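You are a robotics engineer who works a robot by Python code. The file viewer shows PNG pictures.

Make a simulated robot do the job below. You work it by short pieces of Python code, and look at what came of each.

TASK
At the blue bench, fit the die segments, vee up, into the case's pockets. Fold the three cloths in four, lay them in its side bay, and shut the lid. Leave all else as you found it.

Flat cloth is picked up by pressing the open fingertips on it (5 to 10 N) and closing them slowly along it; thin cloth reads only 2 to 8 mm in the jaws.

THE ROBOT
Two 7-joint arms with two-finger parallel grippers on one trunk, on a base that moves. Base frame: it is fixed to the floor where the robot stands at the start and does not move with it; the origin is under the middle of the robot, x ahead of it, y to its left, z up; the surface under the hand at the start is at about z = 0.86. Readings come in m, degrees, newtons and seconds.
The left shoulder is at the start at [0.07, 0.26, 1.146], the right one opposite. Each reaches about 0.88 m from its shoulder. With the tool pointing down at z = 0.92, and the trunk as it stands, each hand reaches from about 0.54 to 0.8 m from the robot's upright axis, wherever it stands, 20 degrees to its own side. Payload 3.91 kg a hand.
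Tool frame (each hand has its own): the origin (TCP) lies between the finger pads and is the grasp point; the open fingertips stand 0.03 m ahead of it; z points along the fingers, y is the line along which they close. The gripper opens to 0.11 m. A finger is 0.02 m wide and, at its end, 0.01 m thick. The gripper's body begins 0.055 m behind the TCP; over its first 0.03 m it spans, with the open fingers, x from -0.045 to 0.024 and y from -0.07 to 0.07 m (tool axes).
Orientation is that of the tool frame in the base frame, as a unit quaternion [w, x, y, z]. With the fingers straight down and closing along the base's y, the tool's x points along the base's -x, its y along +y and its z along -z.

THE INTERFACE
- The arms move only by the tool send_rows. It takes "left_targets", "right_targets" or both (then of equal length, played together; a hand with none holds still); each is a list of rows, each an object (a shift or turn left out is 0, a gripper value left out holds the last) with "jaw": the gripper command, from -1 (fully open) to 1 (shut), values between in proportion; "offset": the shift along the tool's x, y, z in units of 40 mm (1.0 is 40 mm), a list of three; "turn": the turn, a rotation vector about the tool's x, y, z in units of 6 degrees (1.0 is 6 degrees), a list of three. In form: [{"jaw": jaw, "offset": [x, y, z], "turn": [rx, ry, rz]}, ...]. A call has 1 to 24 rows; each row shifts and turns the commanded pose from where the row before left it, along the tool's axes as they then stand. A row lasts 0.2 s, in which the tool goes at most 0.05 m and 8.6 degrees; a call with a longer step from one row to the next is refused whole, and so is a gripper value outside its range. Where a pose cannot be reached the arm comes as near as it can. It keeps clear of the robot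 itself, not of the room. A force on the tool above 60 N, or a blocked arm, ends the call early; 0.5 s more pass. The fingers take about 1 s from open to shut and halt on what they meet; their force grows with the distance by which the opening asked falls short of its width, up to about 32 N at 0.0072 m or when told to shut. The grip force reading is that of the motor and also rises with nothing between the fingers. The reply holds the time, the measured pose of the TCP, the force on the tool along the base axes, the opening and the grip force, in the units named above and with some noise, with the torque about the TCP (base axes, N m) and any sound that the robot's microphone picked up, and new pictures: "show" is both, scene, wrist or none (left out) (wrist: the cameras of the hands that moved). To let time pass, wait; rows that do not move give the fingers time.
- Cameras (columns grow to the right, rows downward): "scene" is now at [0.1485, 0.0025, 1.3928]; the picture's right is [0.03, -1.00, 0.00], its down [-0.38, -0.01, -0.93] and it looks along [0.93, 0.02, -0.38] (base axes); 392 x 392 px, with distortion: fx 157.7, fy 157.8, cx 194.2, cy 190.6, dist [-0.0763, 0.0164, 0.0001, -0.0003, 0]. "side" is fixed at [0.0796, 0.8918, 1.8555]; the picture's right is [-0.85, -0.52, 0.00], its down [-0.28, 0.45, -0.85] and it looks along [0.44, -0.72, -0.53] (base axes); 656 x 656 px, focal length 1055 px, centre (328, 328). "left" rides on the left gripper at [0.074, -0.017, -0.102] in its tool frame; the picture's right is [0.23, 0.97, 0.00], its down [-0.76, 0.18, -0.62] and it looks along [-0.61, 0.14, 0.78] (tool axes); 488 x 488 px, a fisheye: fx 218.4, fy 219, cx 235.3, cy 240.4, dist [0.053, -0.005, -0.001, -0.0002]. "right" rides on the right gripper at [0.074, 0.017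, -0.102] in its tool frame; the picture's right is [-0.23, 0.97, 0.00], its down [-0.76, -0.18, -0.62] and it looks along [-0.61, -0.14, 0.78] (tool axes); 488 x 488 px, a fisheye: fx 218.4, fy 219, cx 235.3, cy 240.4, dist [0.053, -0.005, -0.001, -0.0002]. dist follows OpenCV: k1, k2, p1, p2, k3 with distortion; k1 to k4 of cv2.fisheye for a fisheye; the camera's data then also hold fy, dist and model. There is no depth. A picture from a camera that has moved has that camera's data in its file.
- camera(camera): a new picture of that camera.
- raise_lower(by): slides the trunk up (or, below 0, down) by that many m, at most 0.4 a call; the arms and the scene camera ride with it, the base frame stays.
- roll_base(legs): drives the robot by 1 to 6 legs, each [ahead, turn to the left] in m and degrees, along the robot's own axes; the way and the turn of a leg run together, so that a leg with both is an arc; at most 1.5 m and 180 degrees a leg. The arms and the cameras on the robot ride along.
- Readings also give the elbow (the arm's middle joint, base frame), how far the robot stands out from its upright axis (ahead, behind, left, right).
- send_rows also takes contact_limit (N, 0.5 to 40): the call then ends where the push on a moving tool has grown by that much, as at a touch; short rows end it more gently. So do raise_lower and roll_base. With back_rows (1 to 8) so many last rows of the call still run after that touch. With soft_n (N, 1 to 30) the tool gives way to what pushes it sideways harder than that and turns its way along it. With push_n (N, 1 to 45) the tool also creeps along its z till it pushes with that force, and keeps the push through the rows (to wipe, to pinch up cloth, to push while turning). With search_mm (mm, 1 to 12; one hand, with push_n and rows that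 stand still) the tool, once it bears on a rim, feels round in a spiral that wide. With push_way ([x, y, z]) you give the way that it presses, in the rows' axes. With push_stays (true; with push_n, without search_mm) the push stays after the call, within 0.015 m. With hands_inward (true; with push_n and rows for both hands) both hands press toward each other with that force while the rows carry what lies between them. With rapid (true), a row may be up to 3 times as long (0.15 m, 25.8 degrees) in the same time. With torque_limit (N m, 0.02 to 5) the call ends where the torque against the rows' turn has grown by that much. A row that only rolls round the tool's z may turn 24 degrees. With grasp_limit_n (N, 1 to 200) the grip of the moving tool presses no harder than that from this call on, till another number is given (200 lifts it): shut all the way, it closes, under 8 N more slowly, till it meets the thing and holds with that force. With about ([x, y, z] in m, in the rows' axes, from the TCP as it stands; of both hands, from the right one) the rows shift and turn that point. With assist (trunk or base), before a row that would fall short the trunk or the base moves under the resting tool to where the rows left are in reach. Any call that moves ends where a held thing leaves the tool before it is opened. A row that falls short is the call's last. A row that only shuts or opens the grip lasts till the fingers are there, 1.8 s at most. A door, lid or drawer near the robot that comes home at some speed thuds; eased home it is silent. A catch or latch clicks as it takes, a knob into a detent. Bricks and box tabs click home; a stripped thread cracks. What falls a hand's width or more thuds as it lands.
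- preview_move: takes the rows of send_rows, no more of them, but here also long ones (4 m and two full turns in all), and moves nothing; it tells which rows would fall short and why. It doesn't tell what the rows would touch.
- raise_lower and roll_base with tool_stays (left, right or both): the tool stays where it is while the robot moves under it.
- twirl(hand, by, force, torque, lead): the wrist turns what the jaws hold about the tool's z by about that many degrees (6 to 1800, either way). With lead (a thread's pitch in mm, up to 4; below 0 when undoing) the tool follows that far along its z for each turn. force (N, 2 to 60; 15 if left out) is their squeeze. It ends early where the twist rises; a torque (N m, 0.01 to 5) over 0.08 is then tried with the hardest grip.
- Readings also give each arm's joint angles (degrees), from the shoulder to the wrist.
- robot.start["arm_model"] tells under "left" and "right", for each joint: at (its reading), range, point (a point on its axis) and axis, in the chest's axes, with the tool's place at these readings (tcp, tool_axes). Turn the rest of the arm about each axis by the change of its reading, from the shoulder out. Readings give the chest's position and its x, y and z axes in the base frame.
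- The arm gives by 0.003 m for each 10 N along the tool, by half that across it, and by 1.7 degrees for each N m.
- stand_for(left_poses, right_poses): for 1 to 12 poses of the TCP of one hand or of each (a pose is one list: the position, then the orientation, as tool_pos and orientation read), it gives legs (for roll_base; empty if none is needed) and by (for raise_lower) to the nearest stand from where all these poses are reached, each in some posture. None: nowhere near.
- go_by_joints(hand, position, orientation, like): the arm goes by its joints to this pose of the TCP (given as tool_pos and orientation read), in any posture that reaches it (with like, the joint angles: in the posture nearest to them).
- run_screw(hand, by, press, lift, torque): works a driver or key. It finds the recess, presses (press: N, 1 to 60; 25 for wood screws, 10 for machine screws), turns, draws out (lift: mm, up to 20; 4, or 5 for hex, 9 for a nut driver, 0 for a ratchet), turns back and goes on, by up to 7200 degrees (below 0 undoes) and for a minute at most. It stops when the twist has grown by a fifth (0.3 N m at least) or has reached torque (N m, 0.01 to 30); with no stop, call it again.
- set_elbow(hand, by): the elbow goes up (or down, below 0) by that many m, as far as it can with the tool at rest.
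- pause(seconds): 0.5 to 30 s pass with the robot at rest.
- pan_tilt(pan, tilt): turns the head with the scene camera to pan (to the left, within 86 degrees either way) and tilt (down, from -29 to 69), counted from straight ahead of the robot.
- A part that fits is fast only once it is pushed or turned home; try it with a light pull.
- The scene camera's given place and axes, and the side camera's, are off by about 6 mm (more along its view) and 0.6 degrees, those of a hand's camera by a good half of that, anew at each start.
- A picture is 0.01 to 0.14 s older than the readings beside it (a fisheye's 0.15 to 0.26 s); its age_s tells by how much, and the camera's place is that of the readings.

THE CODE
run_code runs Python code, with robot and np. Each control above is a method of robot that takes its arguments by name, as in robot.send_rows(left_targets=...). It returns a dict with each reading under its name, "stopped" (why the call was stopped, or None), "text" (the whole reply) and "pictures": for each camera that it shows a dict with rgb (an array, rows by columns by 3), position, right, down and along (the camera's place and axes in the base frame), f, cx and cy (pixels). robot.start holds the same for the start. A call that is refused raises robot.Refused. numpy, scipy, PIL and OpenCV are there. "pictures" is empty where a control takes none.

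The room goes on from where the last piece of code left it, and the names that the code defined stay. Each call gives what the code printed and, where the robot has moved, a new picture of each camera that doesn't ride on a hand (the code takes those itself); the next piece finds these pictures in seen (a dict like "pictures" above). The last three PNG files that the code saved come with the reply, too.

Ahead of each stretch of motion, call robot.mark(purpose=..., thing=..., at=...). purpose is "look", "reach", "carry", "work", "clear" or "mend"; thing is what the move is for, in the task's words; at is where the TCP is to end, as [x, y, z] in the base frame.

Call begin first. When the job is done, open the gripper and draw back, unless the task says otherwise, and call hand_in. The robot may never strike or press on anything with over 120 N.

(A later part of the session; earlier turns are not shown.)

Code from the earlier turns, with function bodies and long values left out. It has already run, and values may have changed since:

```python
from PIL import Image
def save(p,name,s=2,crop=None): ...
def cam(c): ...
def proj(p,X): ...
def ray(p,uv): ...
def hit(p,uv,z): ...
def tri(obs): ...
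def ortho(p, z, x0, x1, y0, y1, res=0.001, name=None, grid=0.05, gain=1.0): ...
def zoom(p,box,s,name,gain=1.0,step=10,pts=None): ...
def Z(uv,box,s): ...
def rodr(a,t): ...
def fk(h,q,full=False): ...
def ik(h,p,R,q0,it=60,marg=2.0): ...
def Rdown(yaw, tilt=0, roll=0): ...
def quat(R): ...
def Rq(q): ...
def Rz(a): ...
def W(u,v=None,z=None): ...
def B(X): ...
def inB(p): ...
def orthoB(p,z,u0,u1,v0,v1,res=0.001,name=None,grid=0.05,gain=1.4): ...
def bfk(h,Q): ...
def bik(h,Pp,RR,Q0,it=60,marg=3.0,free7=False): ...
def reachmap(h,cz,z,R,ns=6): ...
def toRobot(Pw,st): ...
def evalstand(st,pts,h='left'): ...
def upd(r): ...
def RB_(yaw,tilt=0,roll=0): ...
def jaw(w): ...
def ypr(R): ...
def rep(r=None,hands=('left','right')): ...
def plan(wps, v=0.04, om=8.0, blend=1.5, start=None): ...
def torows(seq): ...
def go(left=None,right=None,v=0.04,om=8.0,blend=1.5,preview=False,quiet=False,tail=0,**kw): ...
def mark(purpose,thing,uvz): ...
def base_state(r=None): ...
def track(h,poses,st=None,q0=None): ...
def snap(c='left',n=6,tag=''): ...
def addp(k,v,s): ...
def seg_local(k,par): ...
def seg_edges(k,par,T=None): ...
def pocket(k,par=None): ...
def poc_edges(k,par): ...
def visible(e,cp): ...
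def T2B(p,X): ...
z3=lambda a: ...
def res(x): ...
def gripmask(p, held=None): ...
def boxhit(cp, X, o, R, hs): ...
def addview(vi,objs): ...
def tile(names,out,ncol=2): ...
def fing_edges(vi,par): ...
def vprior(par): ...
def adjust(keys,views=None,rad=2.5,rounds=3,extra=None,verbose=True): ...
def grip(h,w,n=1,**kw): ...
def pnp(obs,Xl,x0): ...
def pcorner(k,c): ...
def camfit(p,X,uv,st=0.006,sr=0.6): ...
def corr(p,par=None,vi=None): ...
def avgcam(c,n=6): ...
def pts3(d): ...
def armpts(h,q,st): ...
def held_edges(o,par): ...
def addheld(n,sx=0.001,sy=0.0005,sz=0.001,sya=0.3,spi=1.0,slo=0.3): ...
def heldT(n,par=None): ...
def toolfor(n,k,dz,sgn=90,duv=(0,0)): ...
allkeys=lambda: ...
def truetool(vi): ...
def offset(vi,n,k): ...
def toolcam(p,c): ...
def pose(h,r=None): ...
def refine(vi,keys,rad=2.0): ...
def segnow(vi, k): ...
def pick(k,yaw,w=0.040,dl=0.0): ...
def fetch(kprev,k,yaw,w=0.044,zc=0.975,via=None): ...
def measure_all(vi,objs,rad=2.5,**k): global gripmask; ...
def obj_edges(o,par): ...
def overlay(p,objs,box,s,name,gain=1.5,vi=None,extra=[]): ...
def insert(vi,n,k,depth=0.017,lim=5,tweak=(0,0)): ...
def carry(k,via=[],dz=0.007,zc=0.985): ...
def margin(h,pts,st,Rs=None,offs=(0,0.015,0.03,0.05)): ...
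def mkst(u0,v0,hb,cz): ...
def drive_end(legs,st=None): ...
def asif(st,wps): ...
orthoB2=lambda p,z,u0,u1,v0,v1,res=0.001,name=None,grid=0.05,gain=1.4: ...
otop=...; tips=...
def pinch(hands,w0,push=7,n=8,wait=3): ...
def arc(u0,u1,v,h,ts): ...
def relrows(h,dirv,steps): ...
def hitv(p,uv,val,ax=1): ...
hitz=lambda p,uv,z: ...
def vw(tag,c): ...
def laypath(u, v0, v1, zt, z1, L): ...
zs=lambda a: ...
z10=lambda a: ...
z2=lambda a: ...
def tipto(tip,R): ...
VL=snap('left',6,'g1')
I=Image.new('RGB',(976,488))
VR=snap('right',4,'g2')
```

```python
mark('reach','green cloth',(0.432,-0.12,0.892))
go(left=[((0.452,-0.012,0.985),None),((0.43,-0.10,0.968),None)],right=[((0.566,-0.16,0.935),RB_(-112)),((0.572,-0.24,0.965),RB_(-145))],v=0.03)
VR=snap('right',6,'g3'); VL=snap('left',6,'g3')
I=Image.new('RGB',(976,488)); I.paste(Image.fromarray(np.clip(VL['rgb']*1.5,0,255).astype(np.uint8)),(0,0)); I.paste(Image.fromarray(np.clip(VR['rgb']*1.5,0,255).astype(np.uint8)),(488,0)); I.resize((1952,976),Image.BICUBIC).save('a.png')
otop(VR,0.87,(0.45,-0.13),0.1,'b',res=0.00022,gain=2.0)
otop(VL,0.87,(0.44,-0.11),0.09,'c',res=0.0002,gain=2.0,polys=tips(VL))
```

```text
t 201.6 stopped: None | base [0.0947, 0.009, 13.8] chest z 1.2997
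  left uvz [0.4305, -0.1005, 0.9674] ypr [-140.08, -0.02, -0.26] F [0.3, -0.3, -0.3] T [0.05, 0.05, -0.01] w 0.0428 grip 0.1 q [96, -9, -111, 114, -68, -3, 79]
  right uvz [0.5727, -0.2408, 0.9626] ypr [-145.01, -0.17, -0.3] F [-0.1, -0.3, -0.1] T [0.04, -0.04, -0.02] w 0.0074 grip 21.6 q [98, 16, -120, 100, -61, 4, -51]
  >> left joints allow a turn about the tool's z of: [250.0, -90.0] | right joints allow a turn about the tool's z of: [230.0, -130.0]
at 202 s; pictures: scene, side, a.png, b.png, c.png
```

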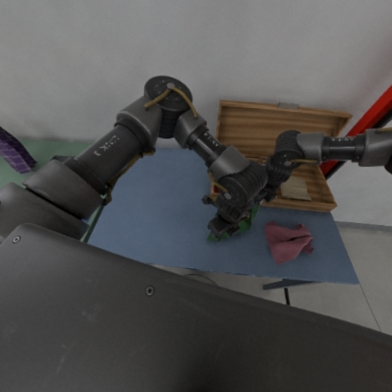

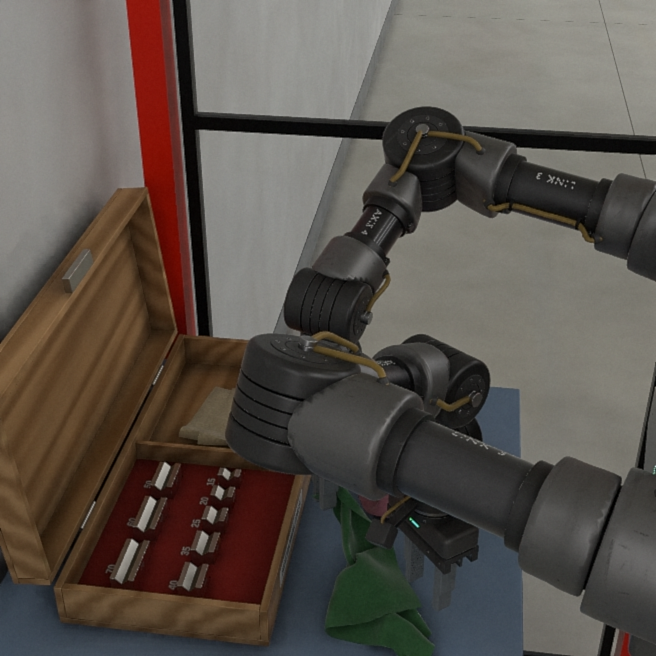

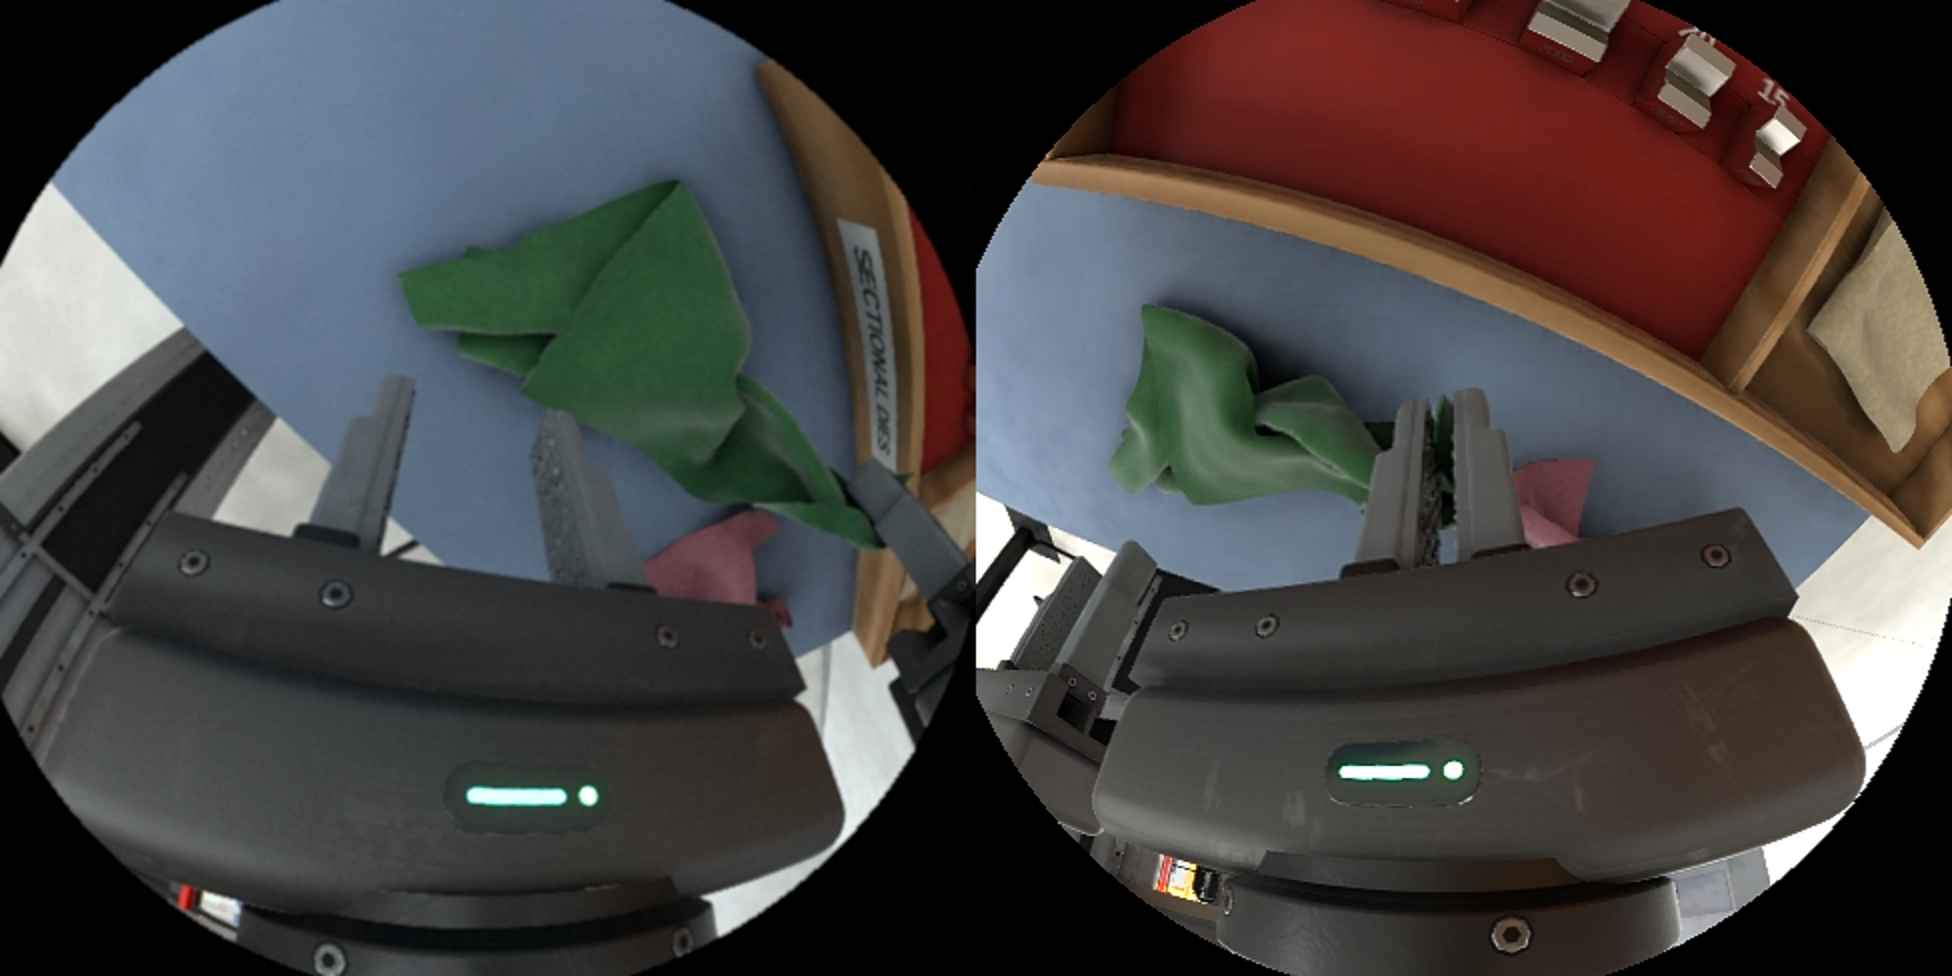

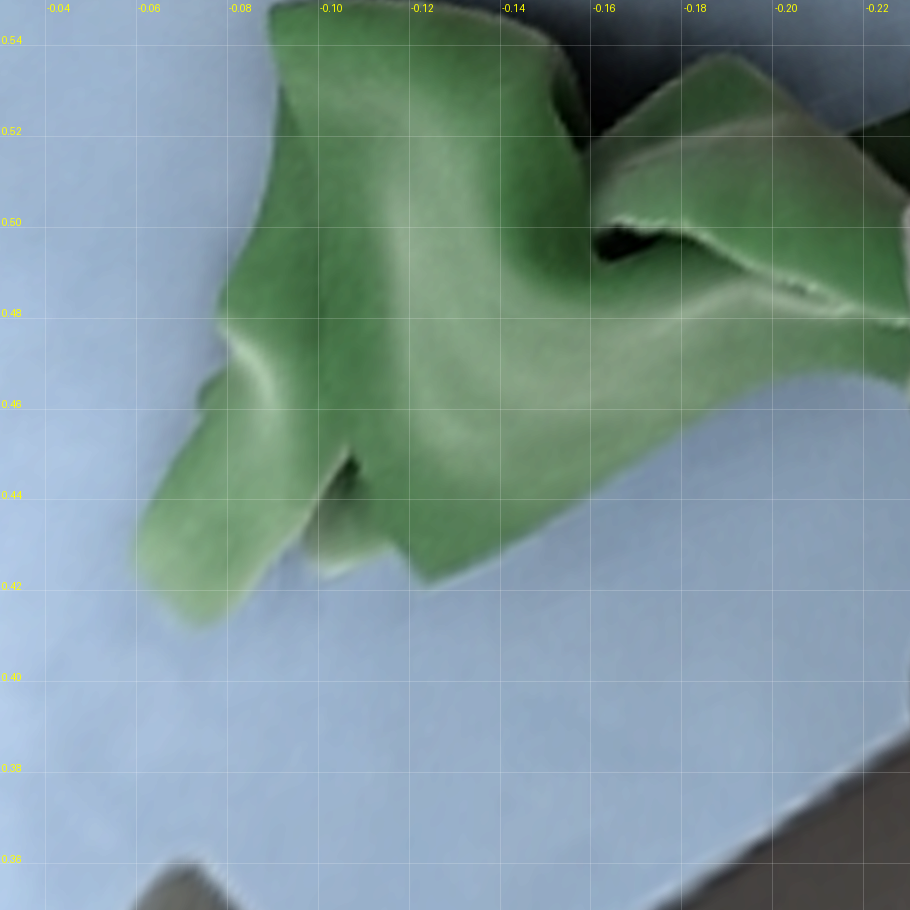

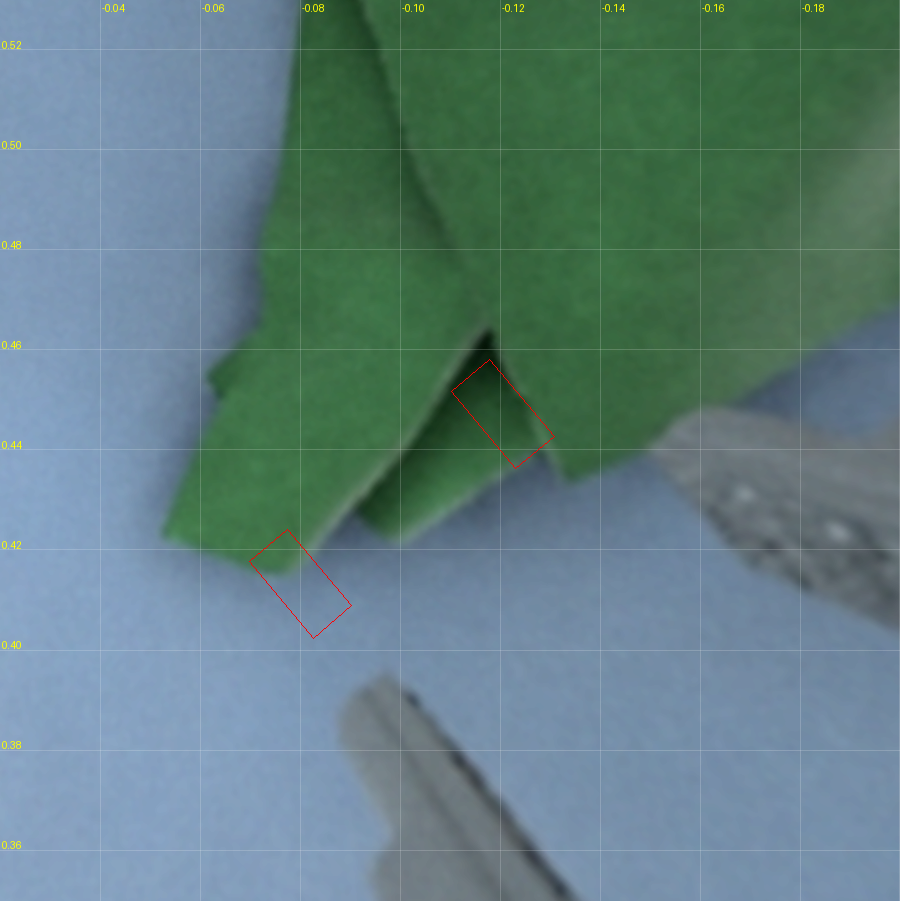

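```python
S=avgcam('side',6)
zoom(VL,(190,110,400,280),6,'a',gain=1.9)
zoom(VR,(55,145,215,265),8,'b',gain=1.7)
zoom(S,(310,470,460,656),6,'c',gain=2.0)
```

```text
at 202 s; pictures: a.png, b.png, c.png
```

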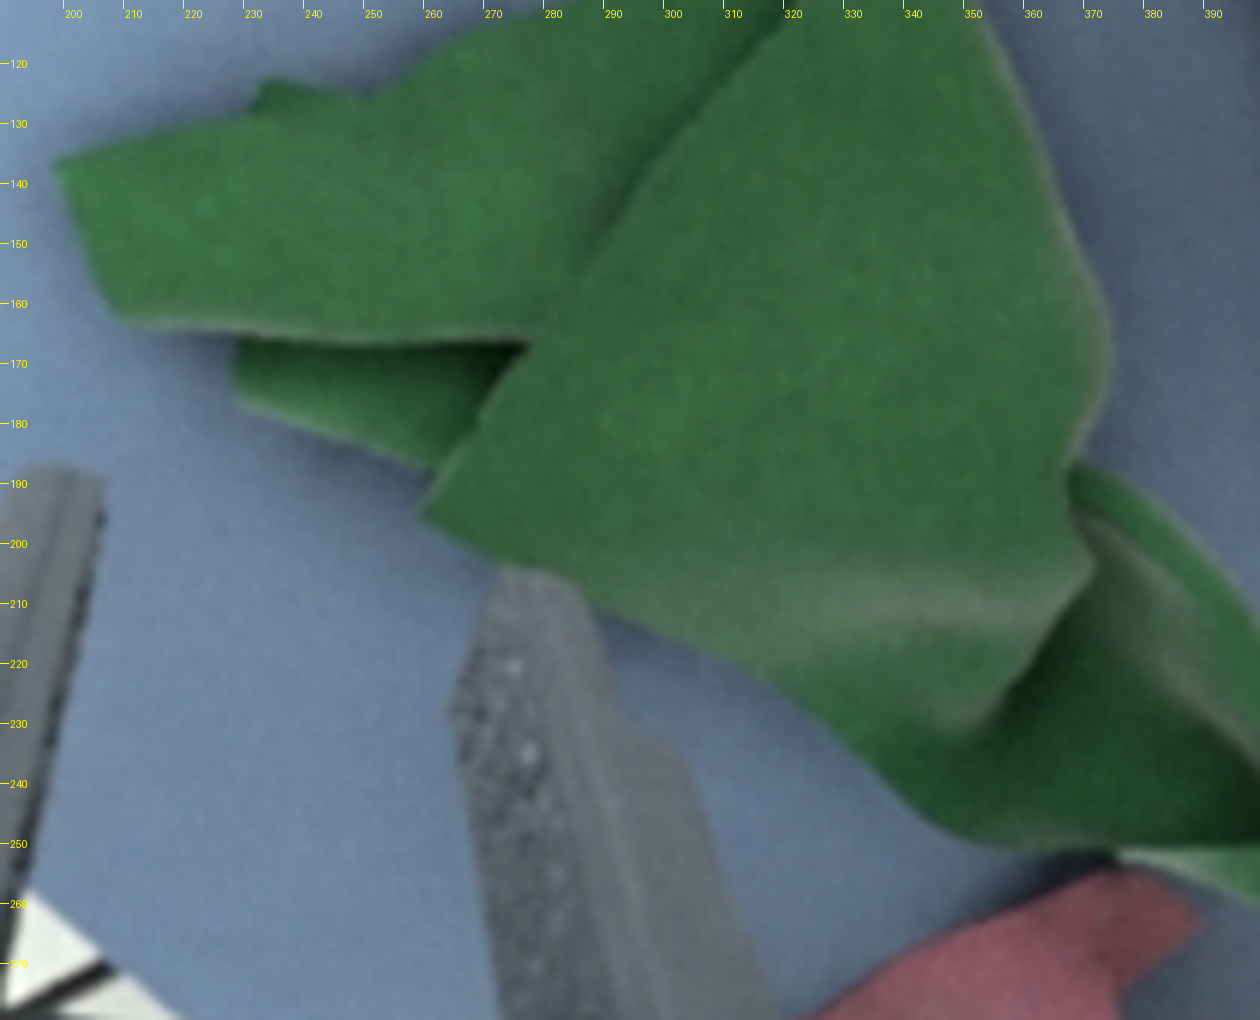

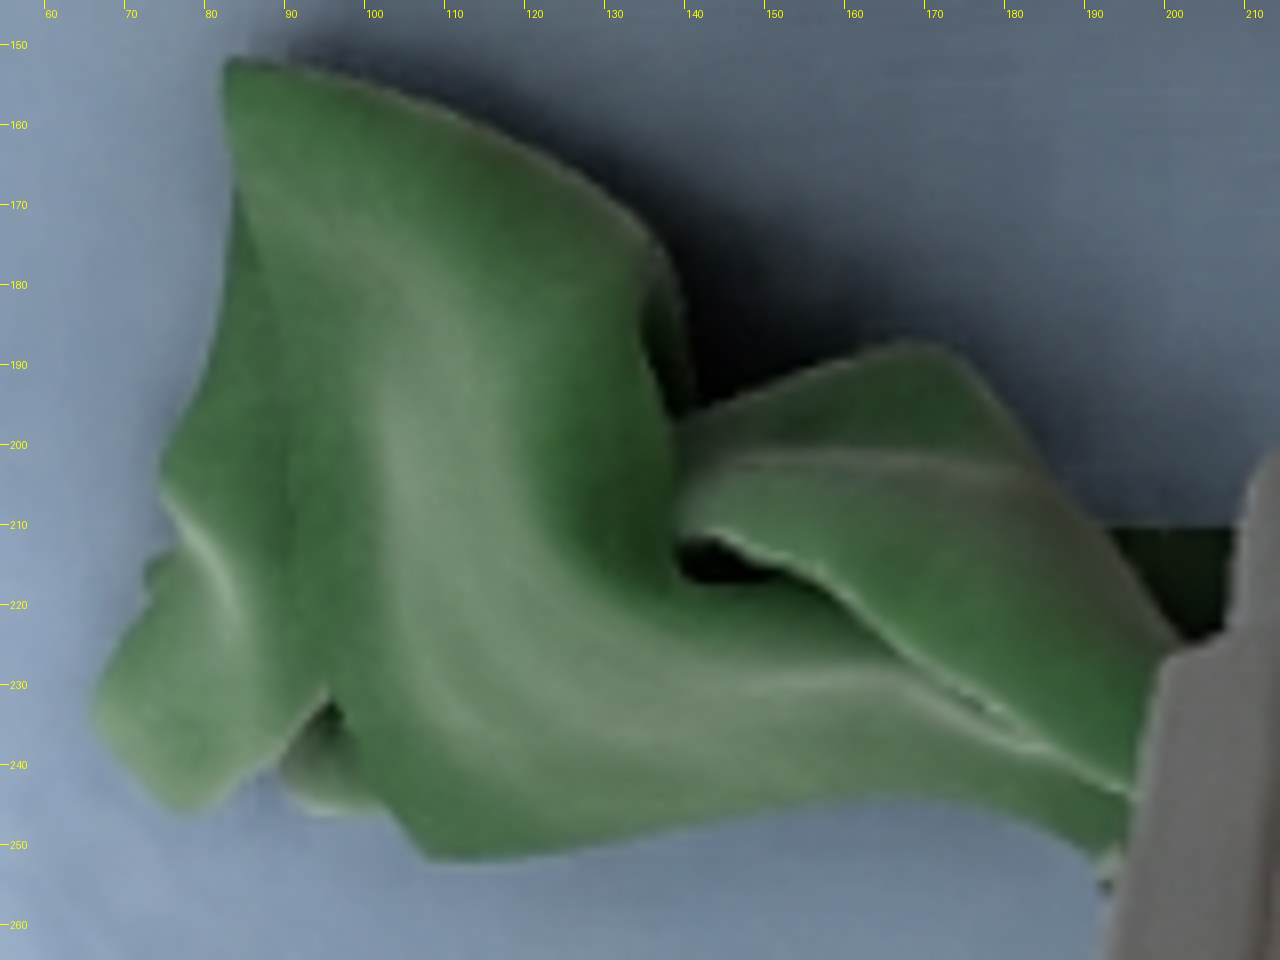

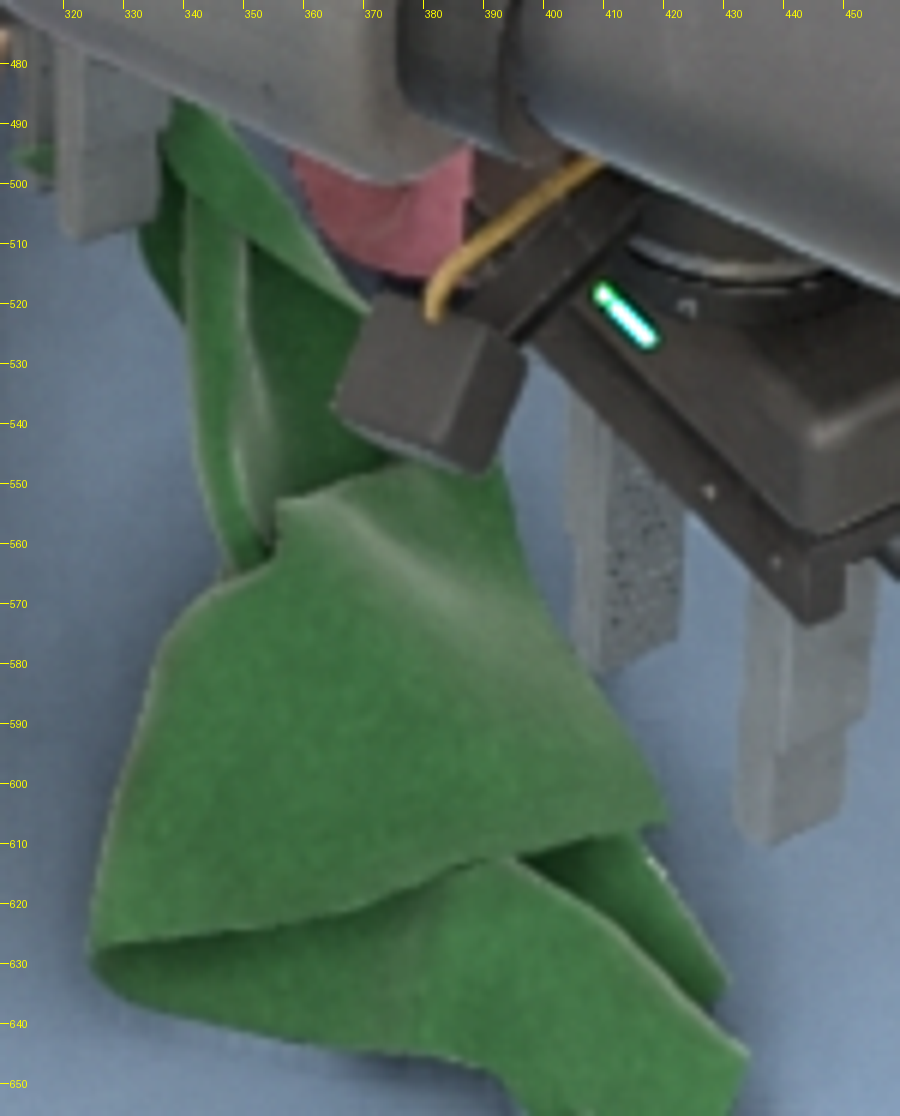

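```python
cl,cr,cs=corr(VL),corr(VR),corr(S)
bl,br,bs=(190,110),(55,145),(310,470)
def T3(l=None,r=None,s=None):
    o=[]
    if l: o.append((cl,Z(l,bl,6)))
    if r: o.append((cr,Z(r,br,8)))
    if s: o.append((cs,Z(s,bs,6)))
    X,e=tri(o); print(X.round(4),e); return X
G2=T3((420,515),(428,862),(668,825))
Lw=T3((235,400),(320,815),(728,992))
Lt=T3((115,320),(190,815),(748,1055))
# lower fold edge direction
for z in (0.865,0.872,0.88):
    print(z,hitz(cl,Z((435,470),bl,6),z).round(3),hitz(cs,Z((640,835),bs,6),z).round(3),hitz(cr,Z((388,812),br,8),z).round(3))
# flap edge toward G1
for uv in [(500,565),(600,612),(700,648),(800,705),(880,780),(960,845)]:
    best=None
    for z in np.arange(0.862,0.93,0.001):
        X=hitz(cl,Z(uv,bl,6),z); q=(proj(cs,X)-bs+0.5)*6
        E=np.array([(668,825),(600,688),(560,630),(530,570),(500,460)],float)
        d=min(np.linalg.norm(q-(E[i]+np.clip((q-E[i])@(E[i+1]-E[i])/np.sum((E[i+1]-E[i])**2),0,1)*(E[i+1]-E[i]))) for i in range(4))
        q=(proj(cr,X)-br+0.5)*8
        E=np.array([(428,862),(520,860),(620,840),(760,812),(880,797),(980,810),(1100,865)],float)
        d2=min(np.linalg.norm(q-(E[i]+np.clip((q-E[i])@(E[i+1]-E[i])/np.sum((E[i+1]-E[i])**2),0,1)*(E[i+1]-E[i]))) for i in range(6))
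        if best is None or d+d2<best[0]: best=(d+d2,X)
    print(uv,round(best[0]),best[1].round(3))
```

```text
[ 0.436  -0.1286  0.882 ] [array([0.4, 1. ]), array([-0.5, -0.8]), array([0.4, 0.1])]
[ 0.4206 -0.1008  0.8665] [array([0.9, 0.5]), array([-0.6, -0.6]), array([ 0.9, -0. ])]
[ 0.416  -0.0781  0.873 ] [array([1.6, 1. ]), array([-0.7,  0. ]), array([0.5, 0.9])]
0.865 [ 0.356 -0.286  0.865] [ 0.347 -0.299  0.865] [ 0.351 -0.272  0.865]
0.872 [ 0.358 -0.283  0.872] [ 0.349 -0.293  0.872] [ 0.357 -0.278  0.872]
0.88 [ 0.361 -0.28   0.88 ] [ 0.352 -0.286  0.88 ] [ 0.363 -0.285  0.88 ]
(500, 565) 1150 [ 0.346 -0.307  0.862]
(600, 612) 1227 [ 0.349 -0.328  0.862]
(700, 648) 1299 [ 0.353 -0.349  0.862]
(800, 705) 1415 [ 0.361 -0.361  0.88 ]
(880, 780) 1553 [ 0.367 -0.362  0.907]
(960, 845) 1675 [ 0.374 -0.361  0.93 ]
at 202 s; pictures: none, as the robot has not moved
```

```python
def hz(c,uv,z):
    d=ray(c,uv); o=np.array(c['position']); return o+d*(z-o[2])/d[2]
for z in (0.865,0.872,0.88):
    print(z,hz(cl,Z((435,470),bl,6),z).round(3),hz(cs,Z((640,835),bs,6),z).round(3),hz(cr,Z((388,812),br,8),z).round(3))
def dpl(q,E):
    E=np.array(E,float); return min(np.linalg.norm(q-(E[i]+np.clip((q-E[i])@(E[i+1]-E[i])/np.sum((E[i+1]-E[i])**2),0,1)*(E[i+1]-E[i]))) for i in range(len(E)-1))
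for uv in [(500,565),(600,612),(700,648),(800,705),(880,780),(960,845)]:
    best=None
    for z in np.arange(0.862,0.93,0.001):
        X=hz(cl,Z(uv,bl,6),z)
        d=dpl((proj(cs,X)-bs+0.5)*6,[(668,825),(600,688),(560,630),(530,570),(500,460)])
        d2=dpl((proj(cr,X)-br+0.5)*8,[(428,862),(520,860),(620,840),(760,812),(880,797),(980,810),(1100,865)])
        if best is None or d+d2<best[0]: best=(d+d2,X)
    print(uv,round(best[0]),best[1].round(3))
for uv in [(480,410),(540,335),(620,220),(700,110)]:
    best=None
    for z in np.arange(0.862,0.93,0.001):
        X=hz(cl,Z(uv,bl,6),z)
        d=dpl((proj(cs,X)-bs+0.5)*6,[(668,825),(490,857),(360,908),(100,945)])
        if best is None or d<best[0]: best=(d,X)
    print('other edge',uv,round(best[0]),best[1].round(3))
```

```text
0.865 [ 0.439 -0.13   0.865] [ 0.442 -0.141  0.865] [ 0.424 -0.114  0.865]
0.872 [ 0.441 -0.127  0.872] [ 0.442 -0.135  0.872] [ 0.432 -0.118  0.872]
0.88 [ 0.442 -0.123  0.88 ] [ 0.442 -0.127  0.88 ] [ 0.441 -0.122  0.88 ]
(500, 565) 5 [ 0.442 -0.141  0.884]
(600, 612) 0 [ 0.451 -0.162  0.879]
(700, 648) 6 [ 0.462 -0.178  0.879]
(800, 705) 7 [ 0.473 -0.201  0.878]
(880, 780) 4 [ 0.48  -0.221  0.885]
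(960, 845) 111 [ 0.487 -0.229  0.901]
other edge (480, 410) 0 [ 0.454 -0.115  0.889]
other edge (540, 335) 1 [ 0.467 -0.11   0.889]
other edge (620, 220) 0 [ 0.486 -0.104  0.883]
other edge (700, 110) 1 [ 0.504 -0.097  0.879]
at 202 s; pictures: none, as the robot has not moved
```

```python
def handpts(h,uvz,R):
    P=[]
    for x in np.linspace(-0.045,0.024,5):
        for y in np.linspace(-0.07,0.07,9):
            for z in (-0.055,-0.08,-0.11): P.append((x,y,z))
    s=-1 if h=='left' else 1
    for x in (-0.022,0,0.022):
        for y in (-0.022,0,0.022):
            for z in (-0.022,0,0.022): P.append((0.078+x,s*0.017+y,-0.107+z))
    for z in np.linspace(-0.11,-0.3,9):
        for a in np.radians(np.arange(0,360,30)): P.append((0.05*np.cos(a),0.05*np.sin(a),z))
    for z in np.linspace(-0.05,0.03,4):
        for y in (-0.035,0.035): P.append((0,y,z))
    return W(np.array(uvz))+np.array(P)@R.T
from scipy.spatial.distance import cdist
def hclear(pl,Rl,pr,Rr): return cdist(handpts('left',pl,Rl),handpts('right',pr,Rr)).min()
tipR=np.array([0.572,-0.241,0.933])
for yw,tl in [(-145,0),(-165,15),(-185,0),(-185,18),(-175,22)]:
    Rr=RB_(yw,tl); pr=tipto(tipR,Rr)
    print(yw,tl,[round(hclear((0.459,-0.163,z),RB_(-152),pr,Rr),3) for z in (0.96,0.93,0.892)])
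Rr=RB_(-178,20)
go(left=[((0.455,-0.158,0.945),RB_(-152),0.042),((0.459,-0.163,0.892),None)],right=[(tipto(tipR,Rr),Rr),(None,None)],preview=True)
```

```text
-145 0 [np.float64(0.005), np.float64(0.005), np.float64(0.013)]
-165 15 [np.float64(0.031), np.float64(0.031), np.float64(0.028)]
-185 0 [np.float64(0.017), np.float64(0.017), np.float64(0.023)]
-185 18 [np.float64(0.046), np.float64(0.046), np.float64(0.051)]
-175 22 [np.float64(0.048), np.float64(0.048), np.float64(0.048)]
8 rows; every row is in reach
at 202 s; pictures: scene, side
```

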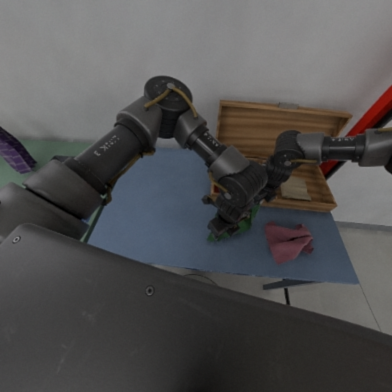

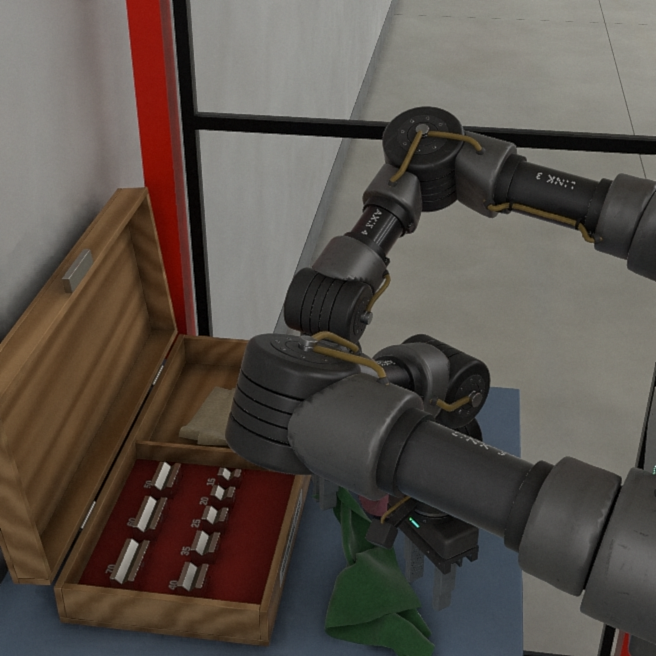

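```python
mark('reach','green cloth',(0.459,-0.163,0.892))
Rr=RB_(-178,20)
go(left=[((0.445,-0.135,0.96),RB_(-148),0.042),((0.458,-0.162,0.932),RB_(-152))],right=[(tipto(tipR,RB_(-172,17)),RB_(-172,17)),(tipto(tipR,Rr),Rr)],v=0.03)
VL=snap('left',6,'g4'); S=avgcam('side',4)
otop(VL,0.881,(0.46,-0.16),0.07,'a',res=0.00016,gain=2.0,polys=tips(VL))
zoom(VL,(110,60,400,290),4,'b',gain=1.9)
```

```text
t 203.5 stopped: None | base [0.0947, 0.009, 13.8] chest z 1.2999
  left uvz [0.4581, -0.162, 0.9322] ypr [-152.08, -0.21, 0.35] F [0.2, 0.2, -0.2] T [-0.03, 0.04, 0.0] w 0.0428 grip 0.1 q [93, -16, -116, 95, -63, 0, 58]
  right uvz [0.5824, -0.24, 0.9611] ypr [-177.81, 20.43, -0.35] F [0.1, -0.3, -0.1] T [0.04, 0.0, -0.01] w 0.0028 grip 7.1 q [95, 6, -122, 74, -73, 30, -36]
  >> left joints allow a turn about the tool's z of: [230.0, -120.0] | right joints allow a turn about the tool's z of: [210.0, -150.0]
at 204 s; pictures: scene, side, a.png, b.png
```

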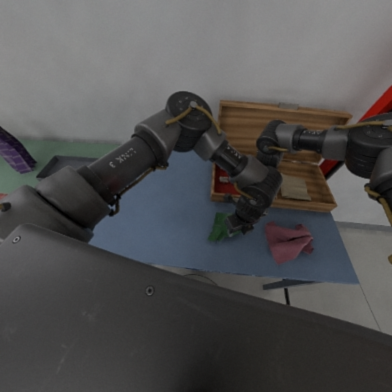

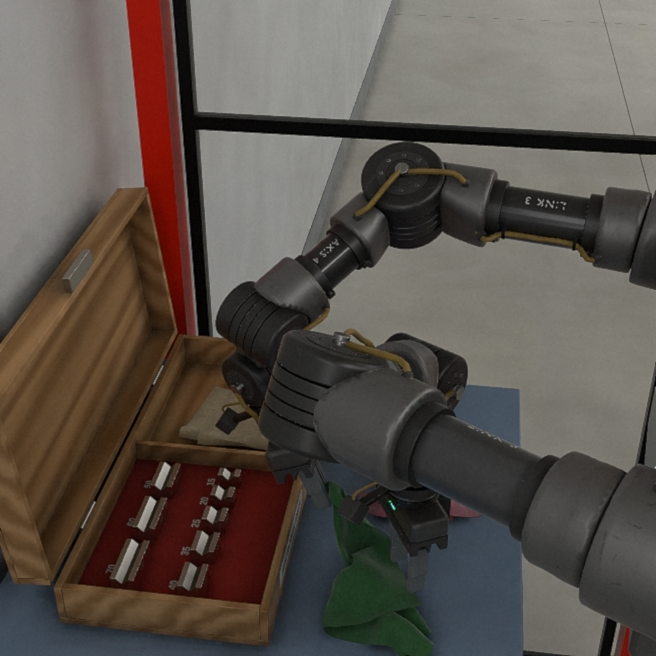

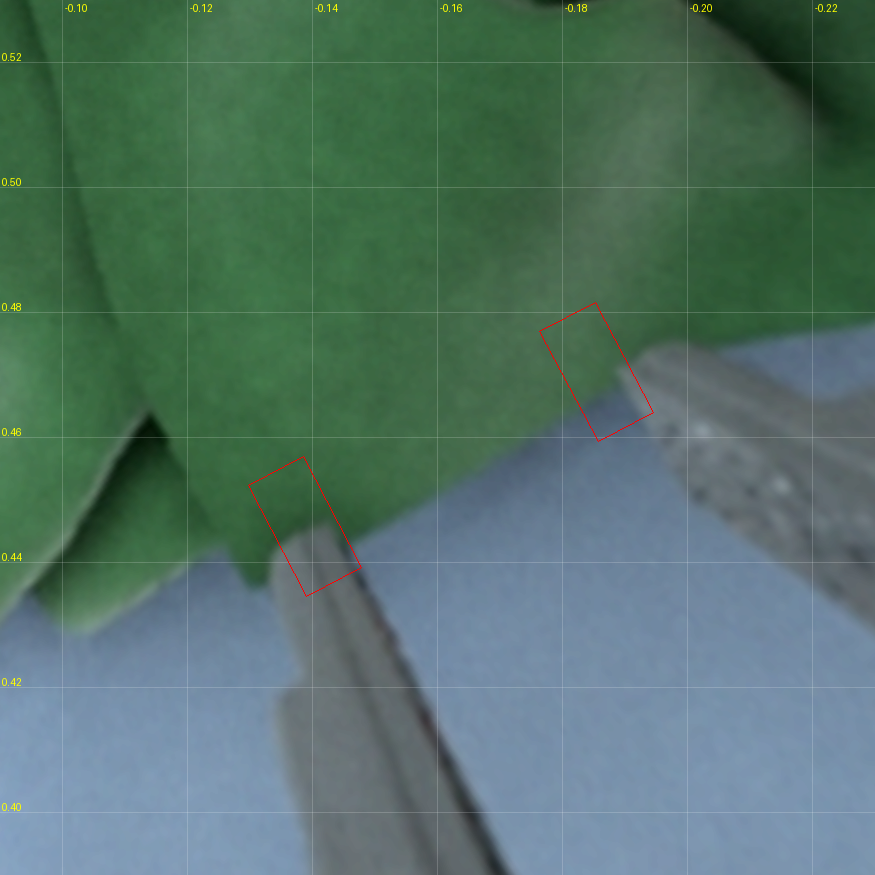

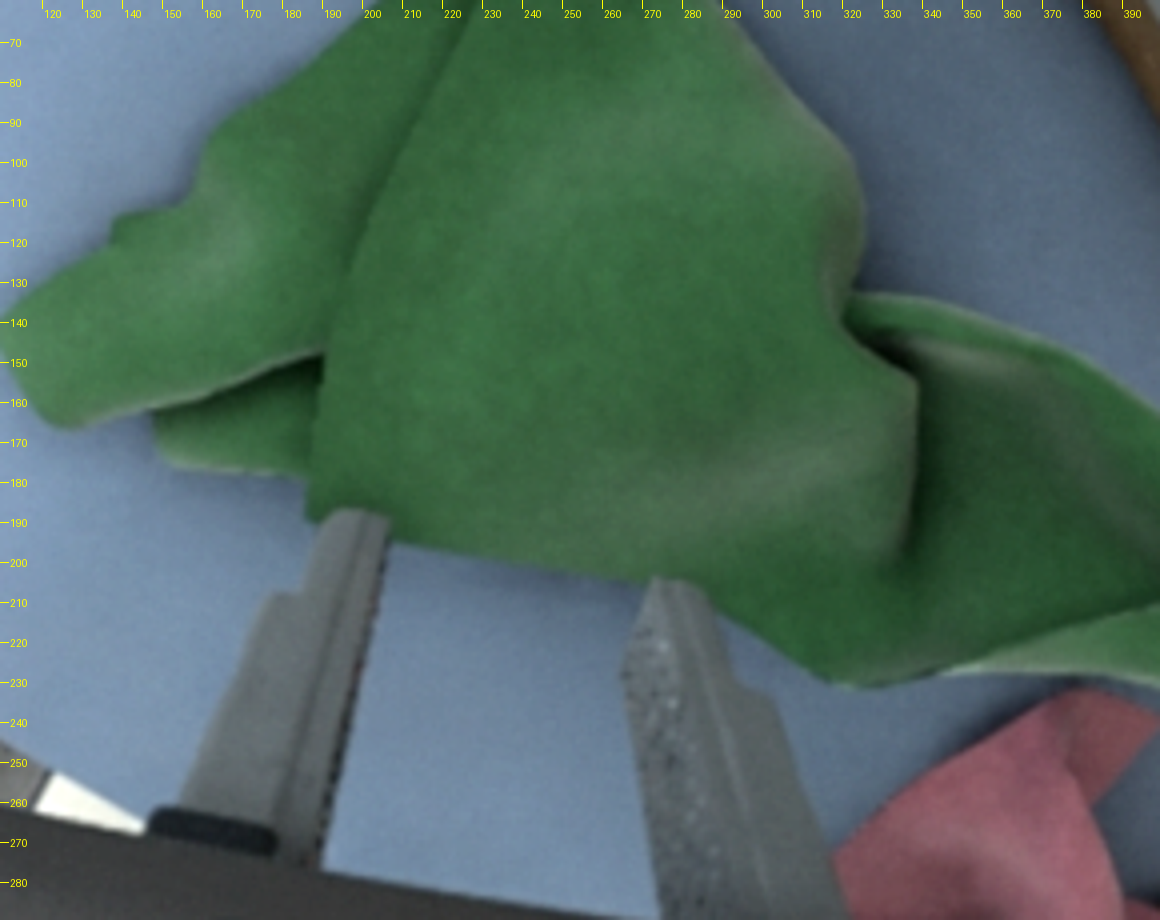

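```python
VR=snap('right',6,'g4'); zoom(VR,(110,110,340,300),5,'a',gain=1.8); zoom(S,(280,440,420,600),6,'b',gain=2.0)
```

```text
at 204 s; pictures: a.png, b.png
```

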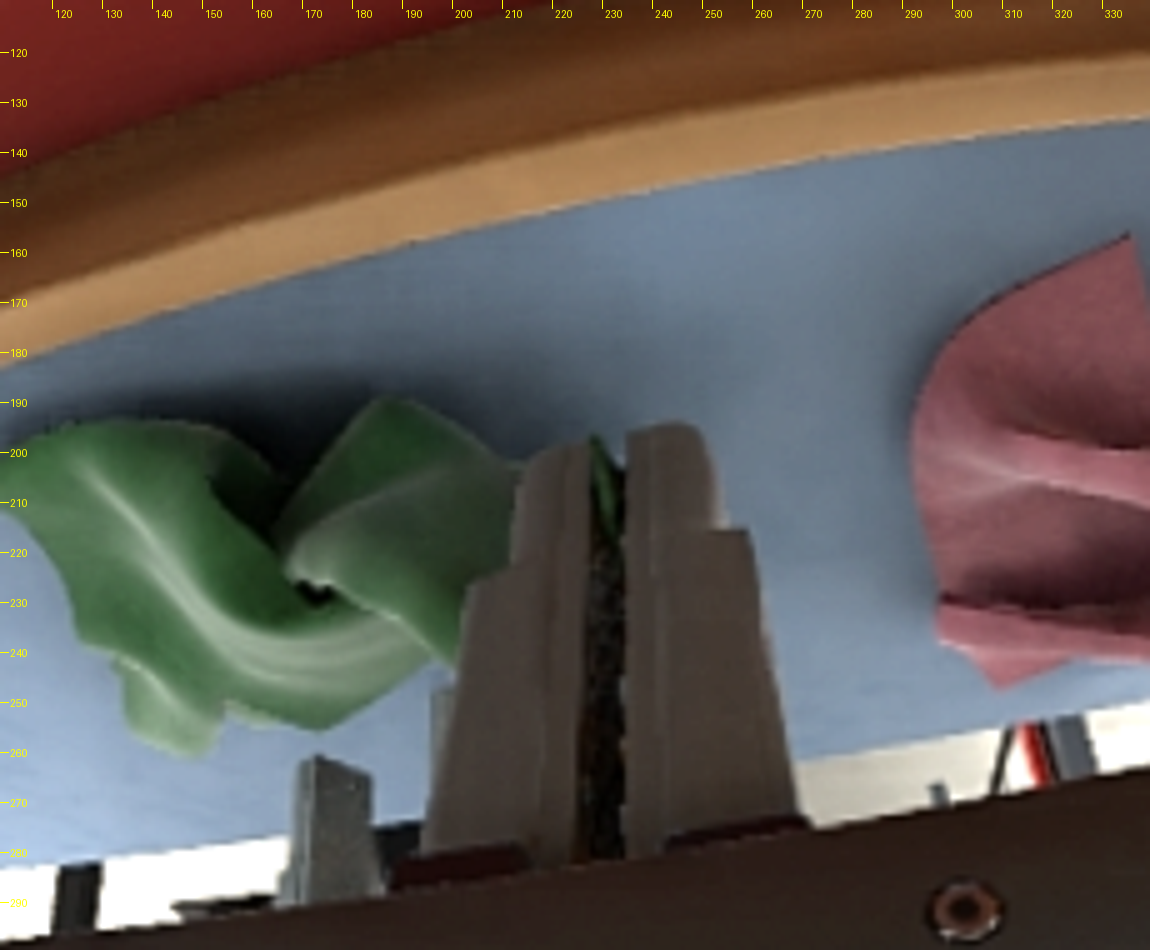

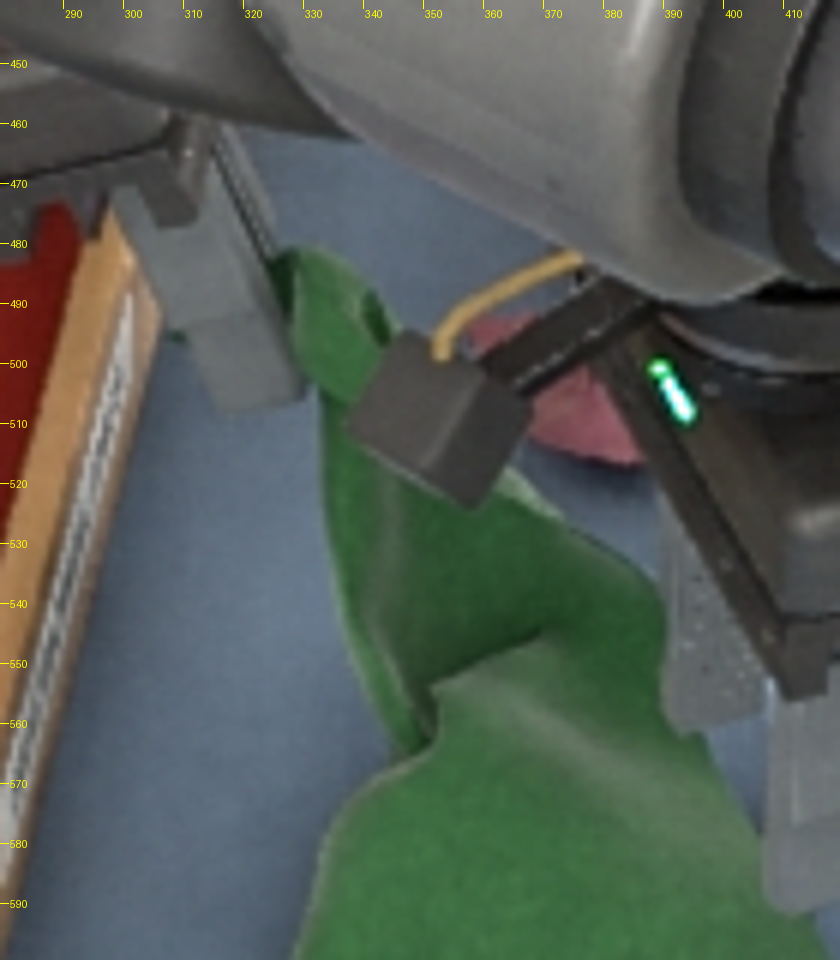

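```python
go(left=[((0.4625,-0.1665,0.915),None),((0.4615,-0.167,0.8945),None,None,0.012)],v=0.02)
VL=snap('left',4,'g5'); zoom(VL,(110,60,400,290),4,'a',gain=1.9)
```

```text
t 205.1 stopped: None | base [0.0947, 0.009, 13.8] chest z 1.3005
  left uvz [0.4618, -0.1668, 0.8949] ypr [-152.09, -0.1, 0.05] F [0.6, -0.5, 1.4] T [0.07, 0.07, 0.0] w 0.0419 grip 0.1 q [87, -17, -117, 89, -64, -3, 52]
  >> left joints allow a turn about the tool's z of: [230.0, -120.0]
at 205 s; pictures: scene, side, a.png
```

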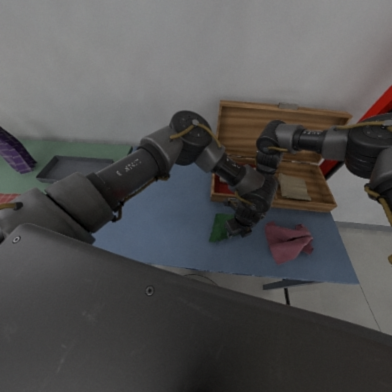

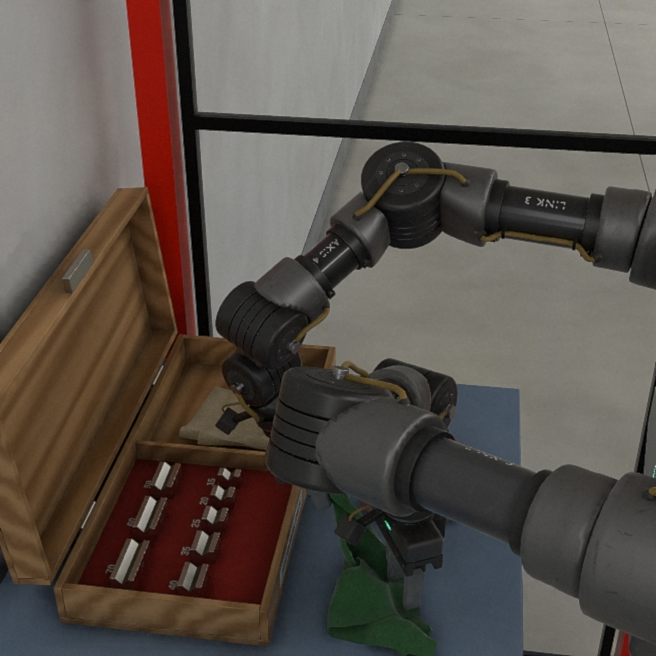

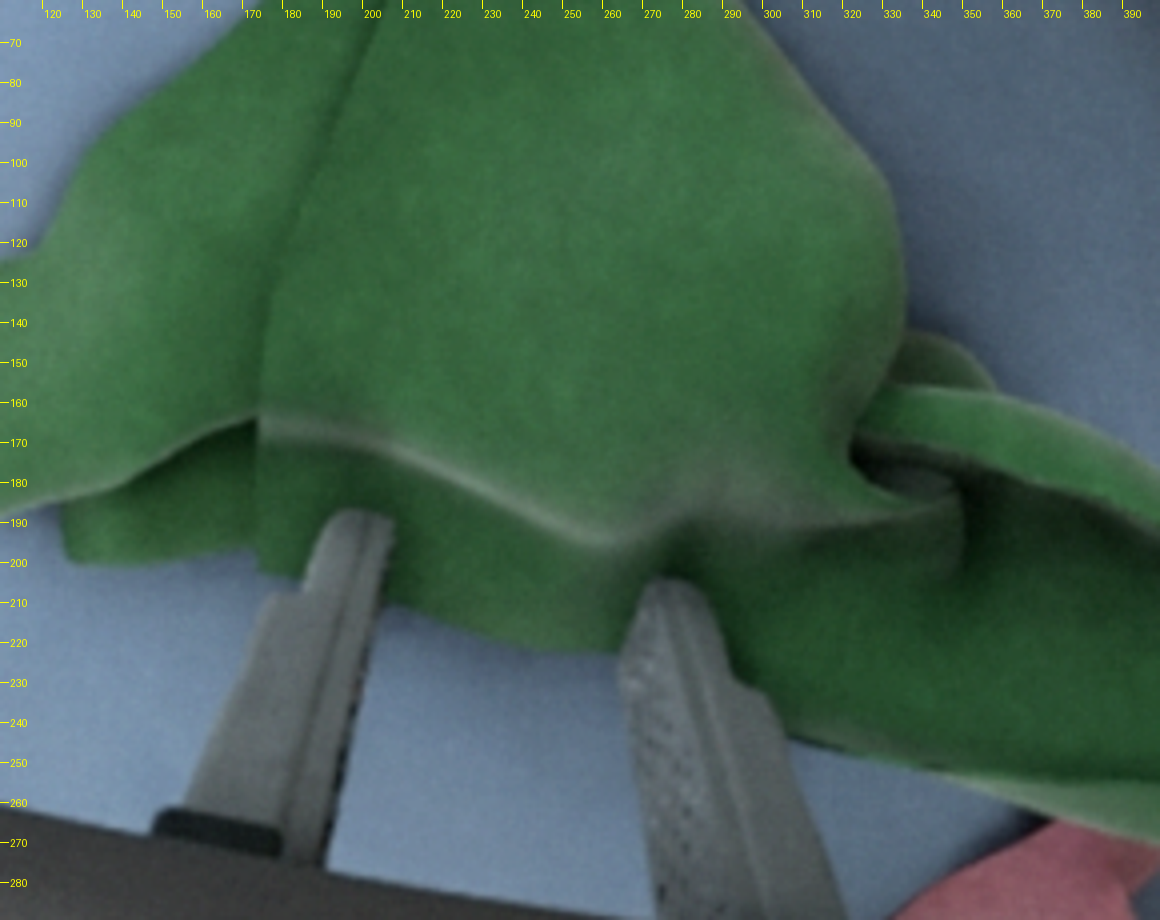

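```python
r=pinch(['left'],0.042,push=6,n=7,wait=1)
VL=snap('left',4,'g6'); zoom(VL,(110,60,400,290),4,'a',gain=1.9)
```

```text
t 208.5 stopped: None | base [0.0947, 0.009, 13.8] chest z 1.3005
  left uvz [0.4622, -0.1669, 0.8946] ypr [-151.93, -0.32, 0.4] F [0.7, -1.0, 5.5] T [-0.03, -0.02, 0.01] w 0.0034 grip 31.9 q [86, -17, -117, 89, -64, -3, 53]
  >> left joints allow a turn about the tool's z of: [230.0, -120.0]
at 209 s; pictures: scene, side, a.png
```

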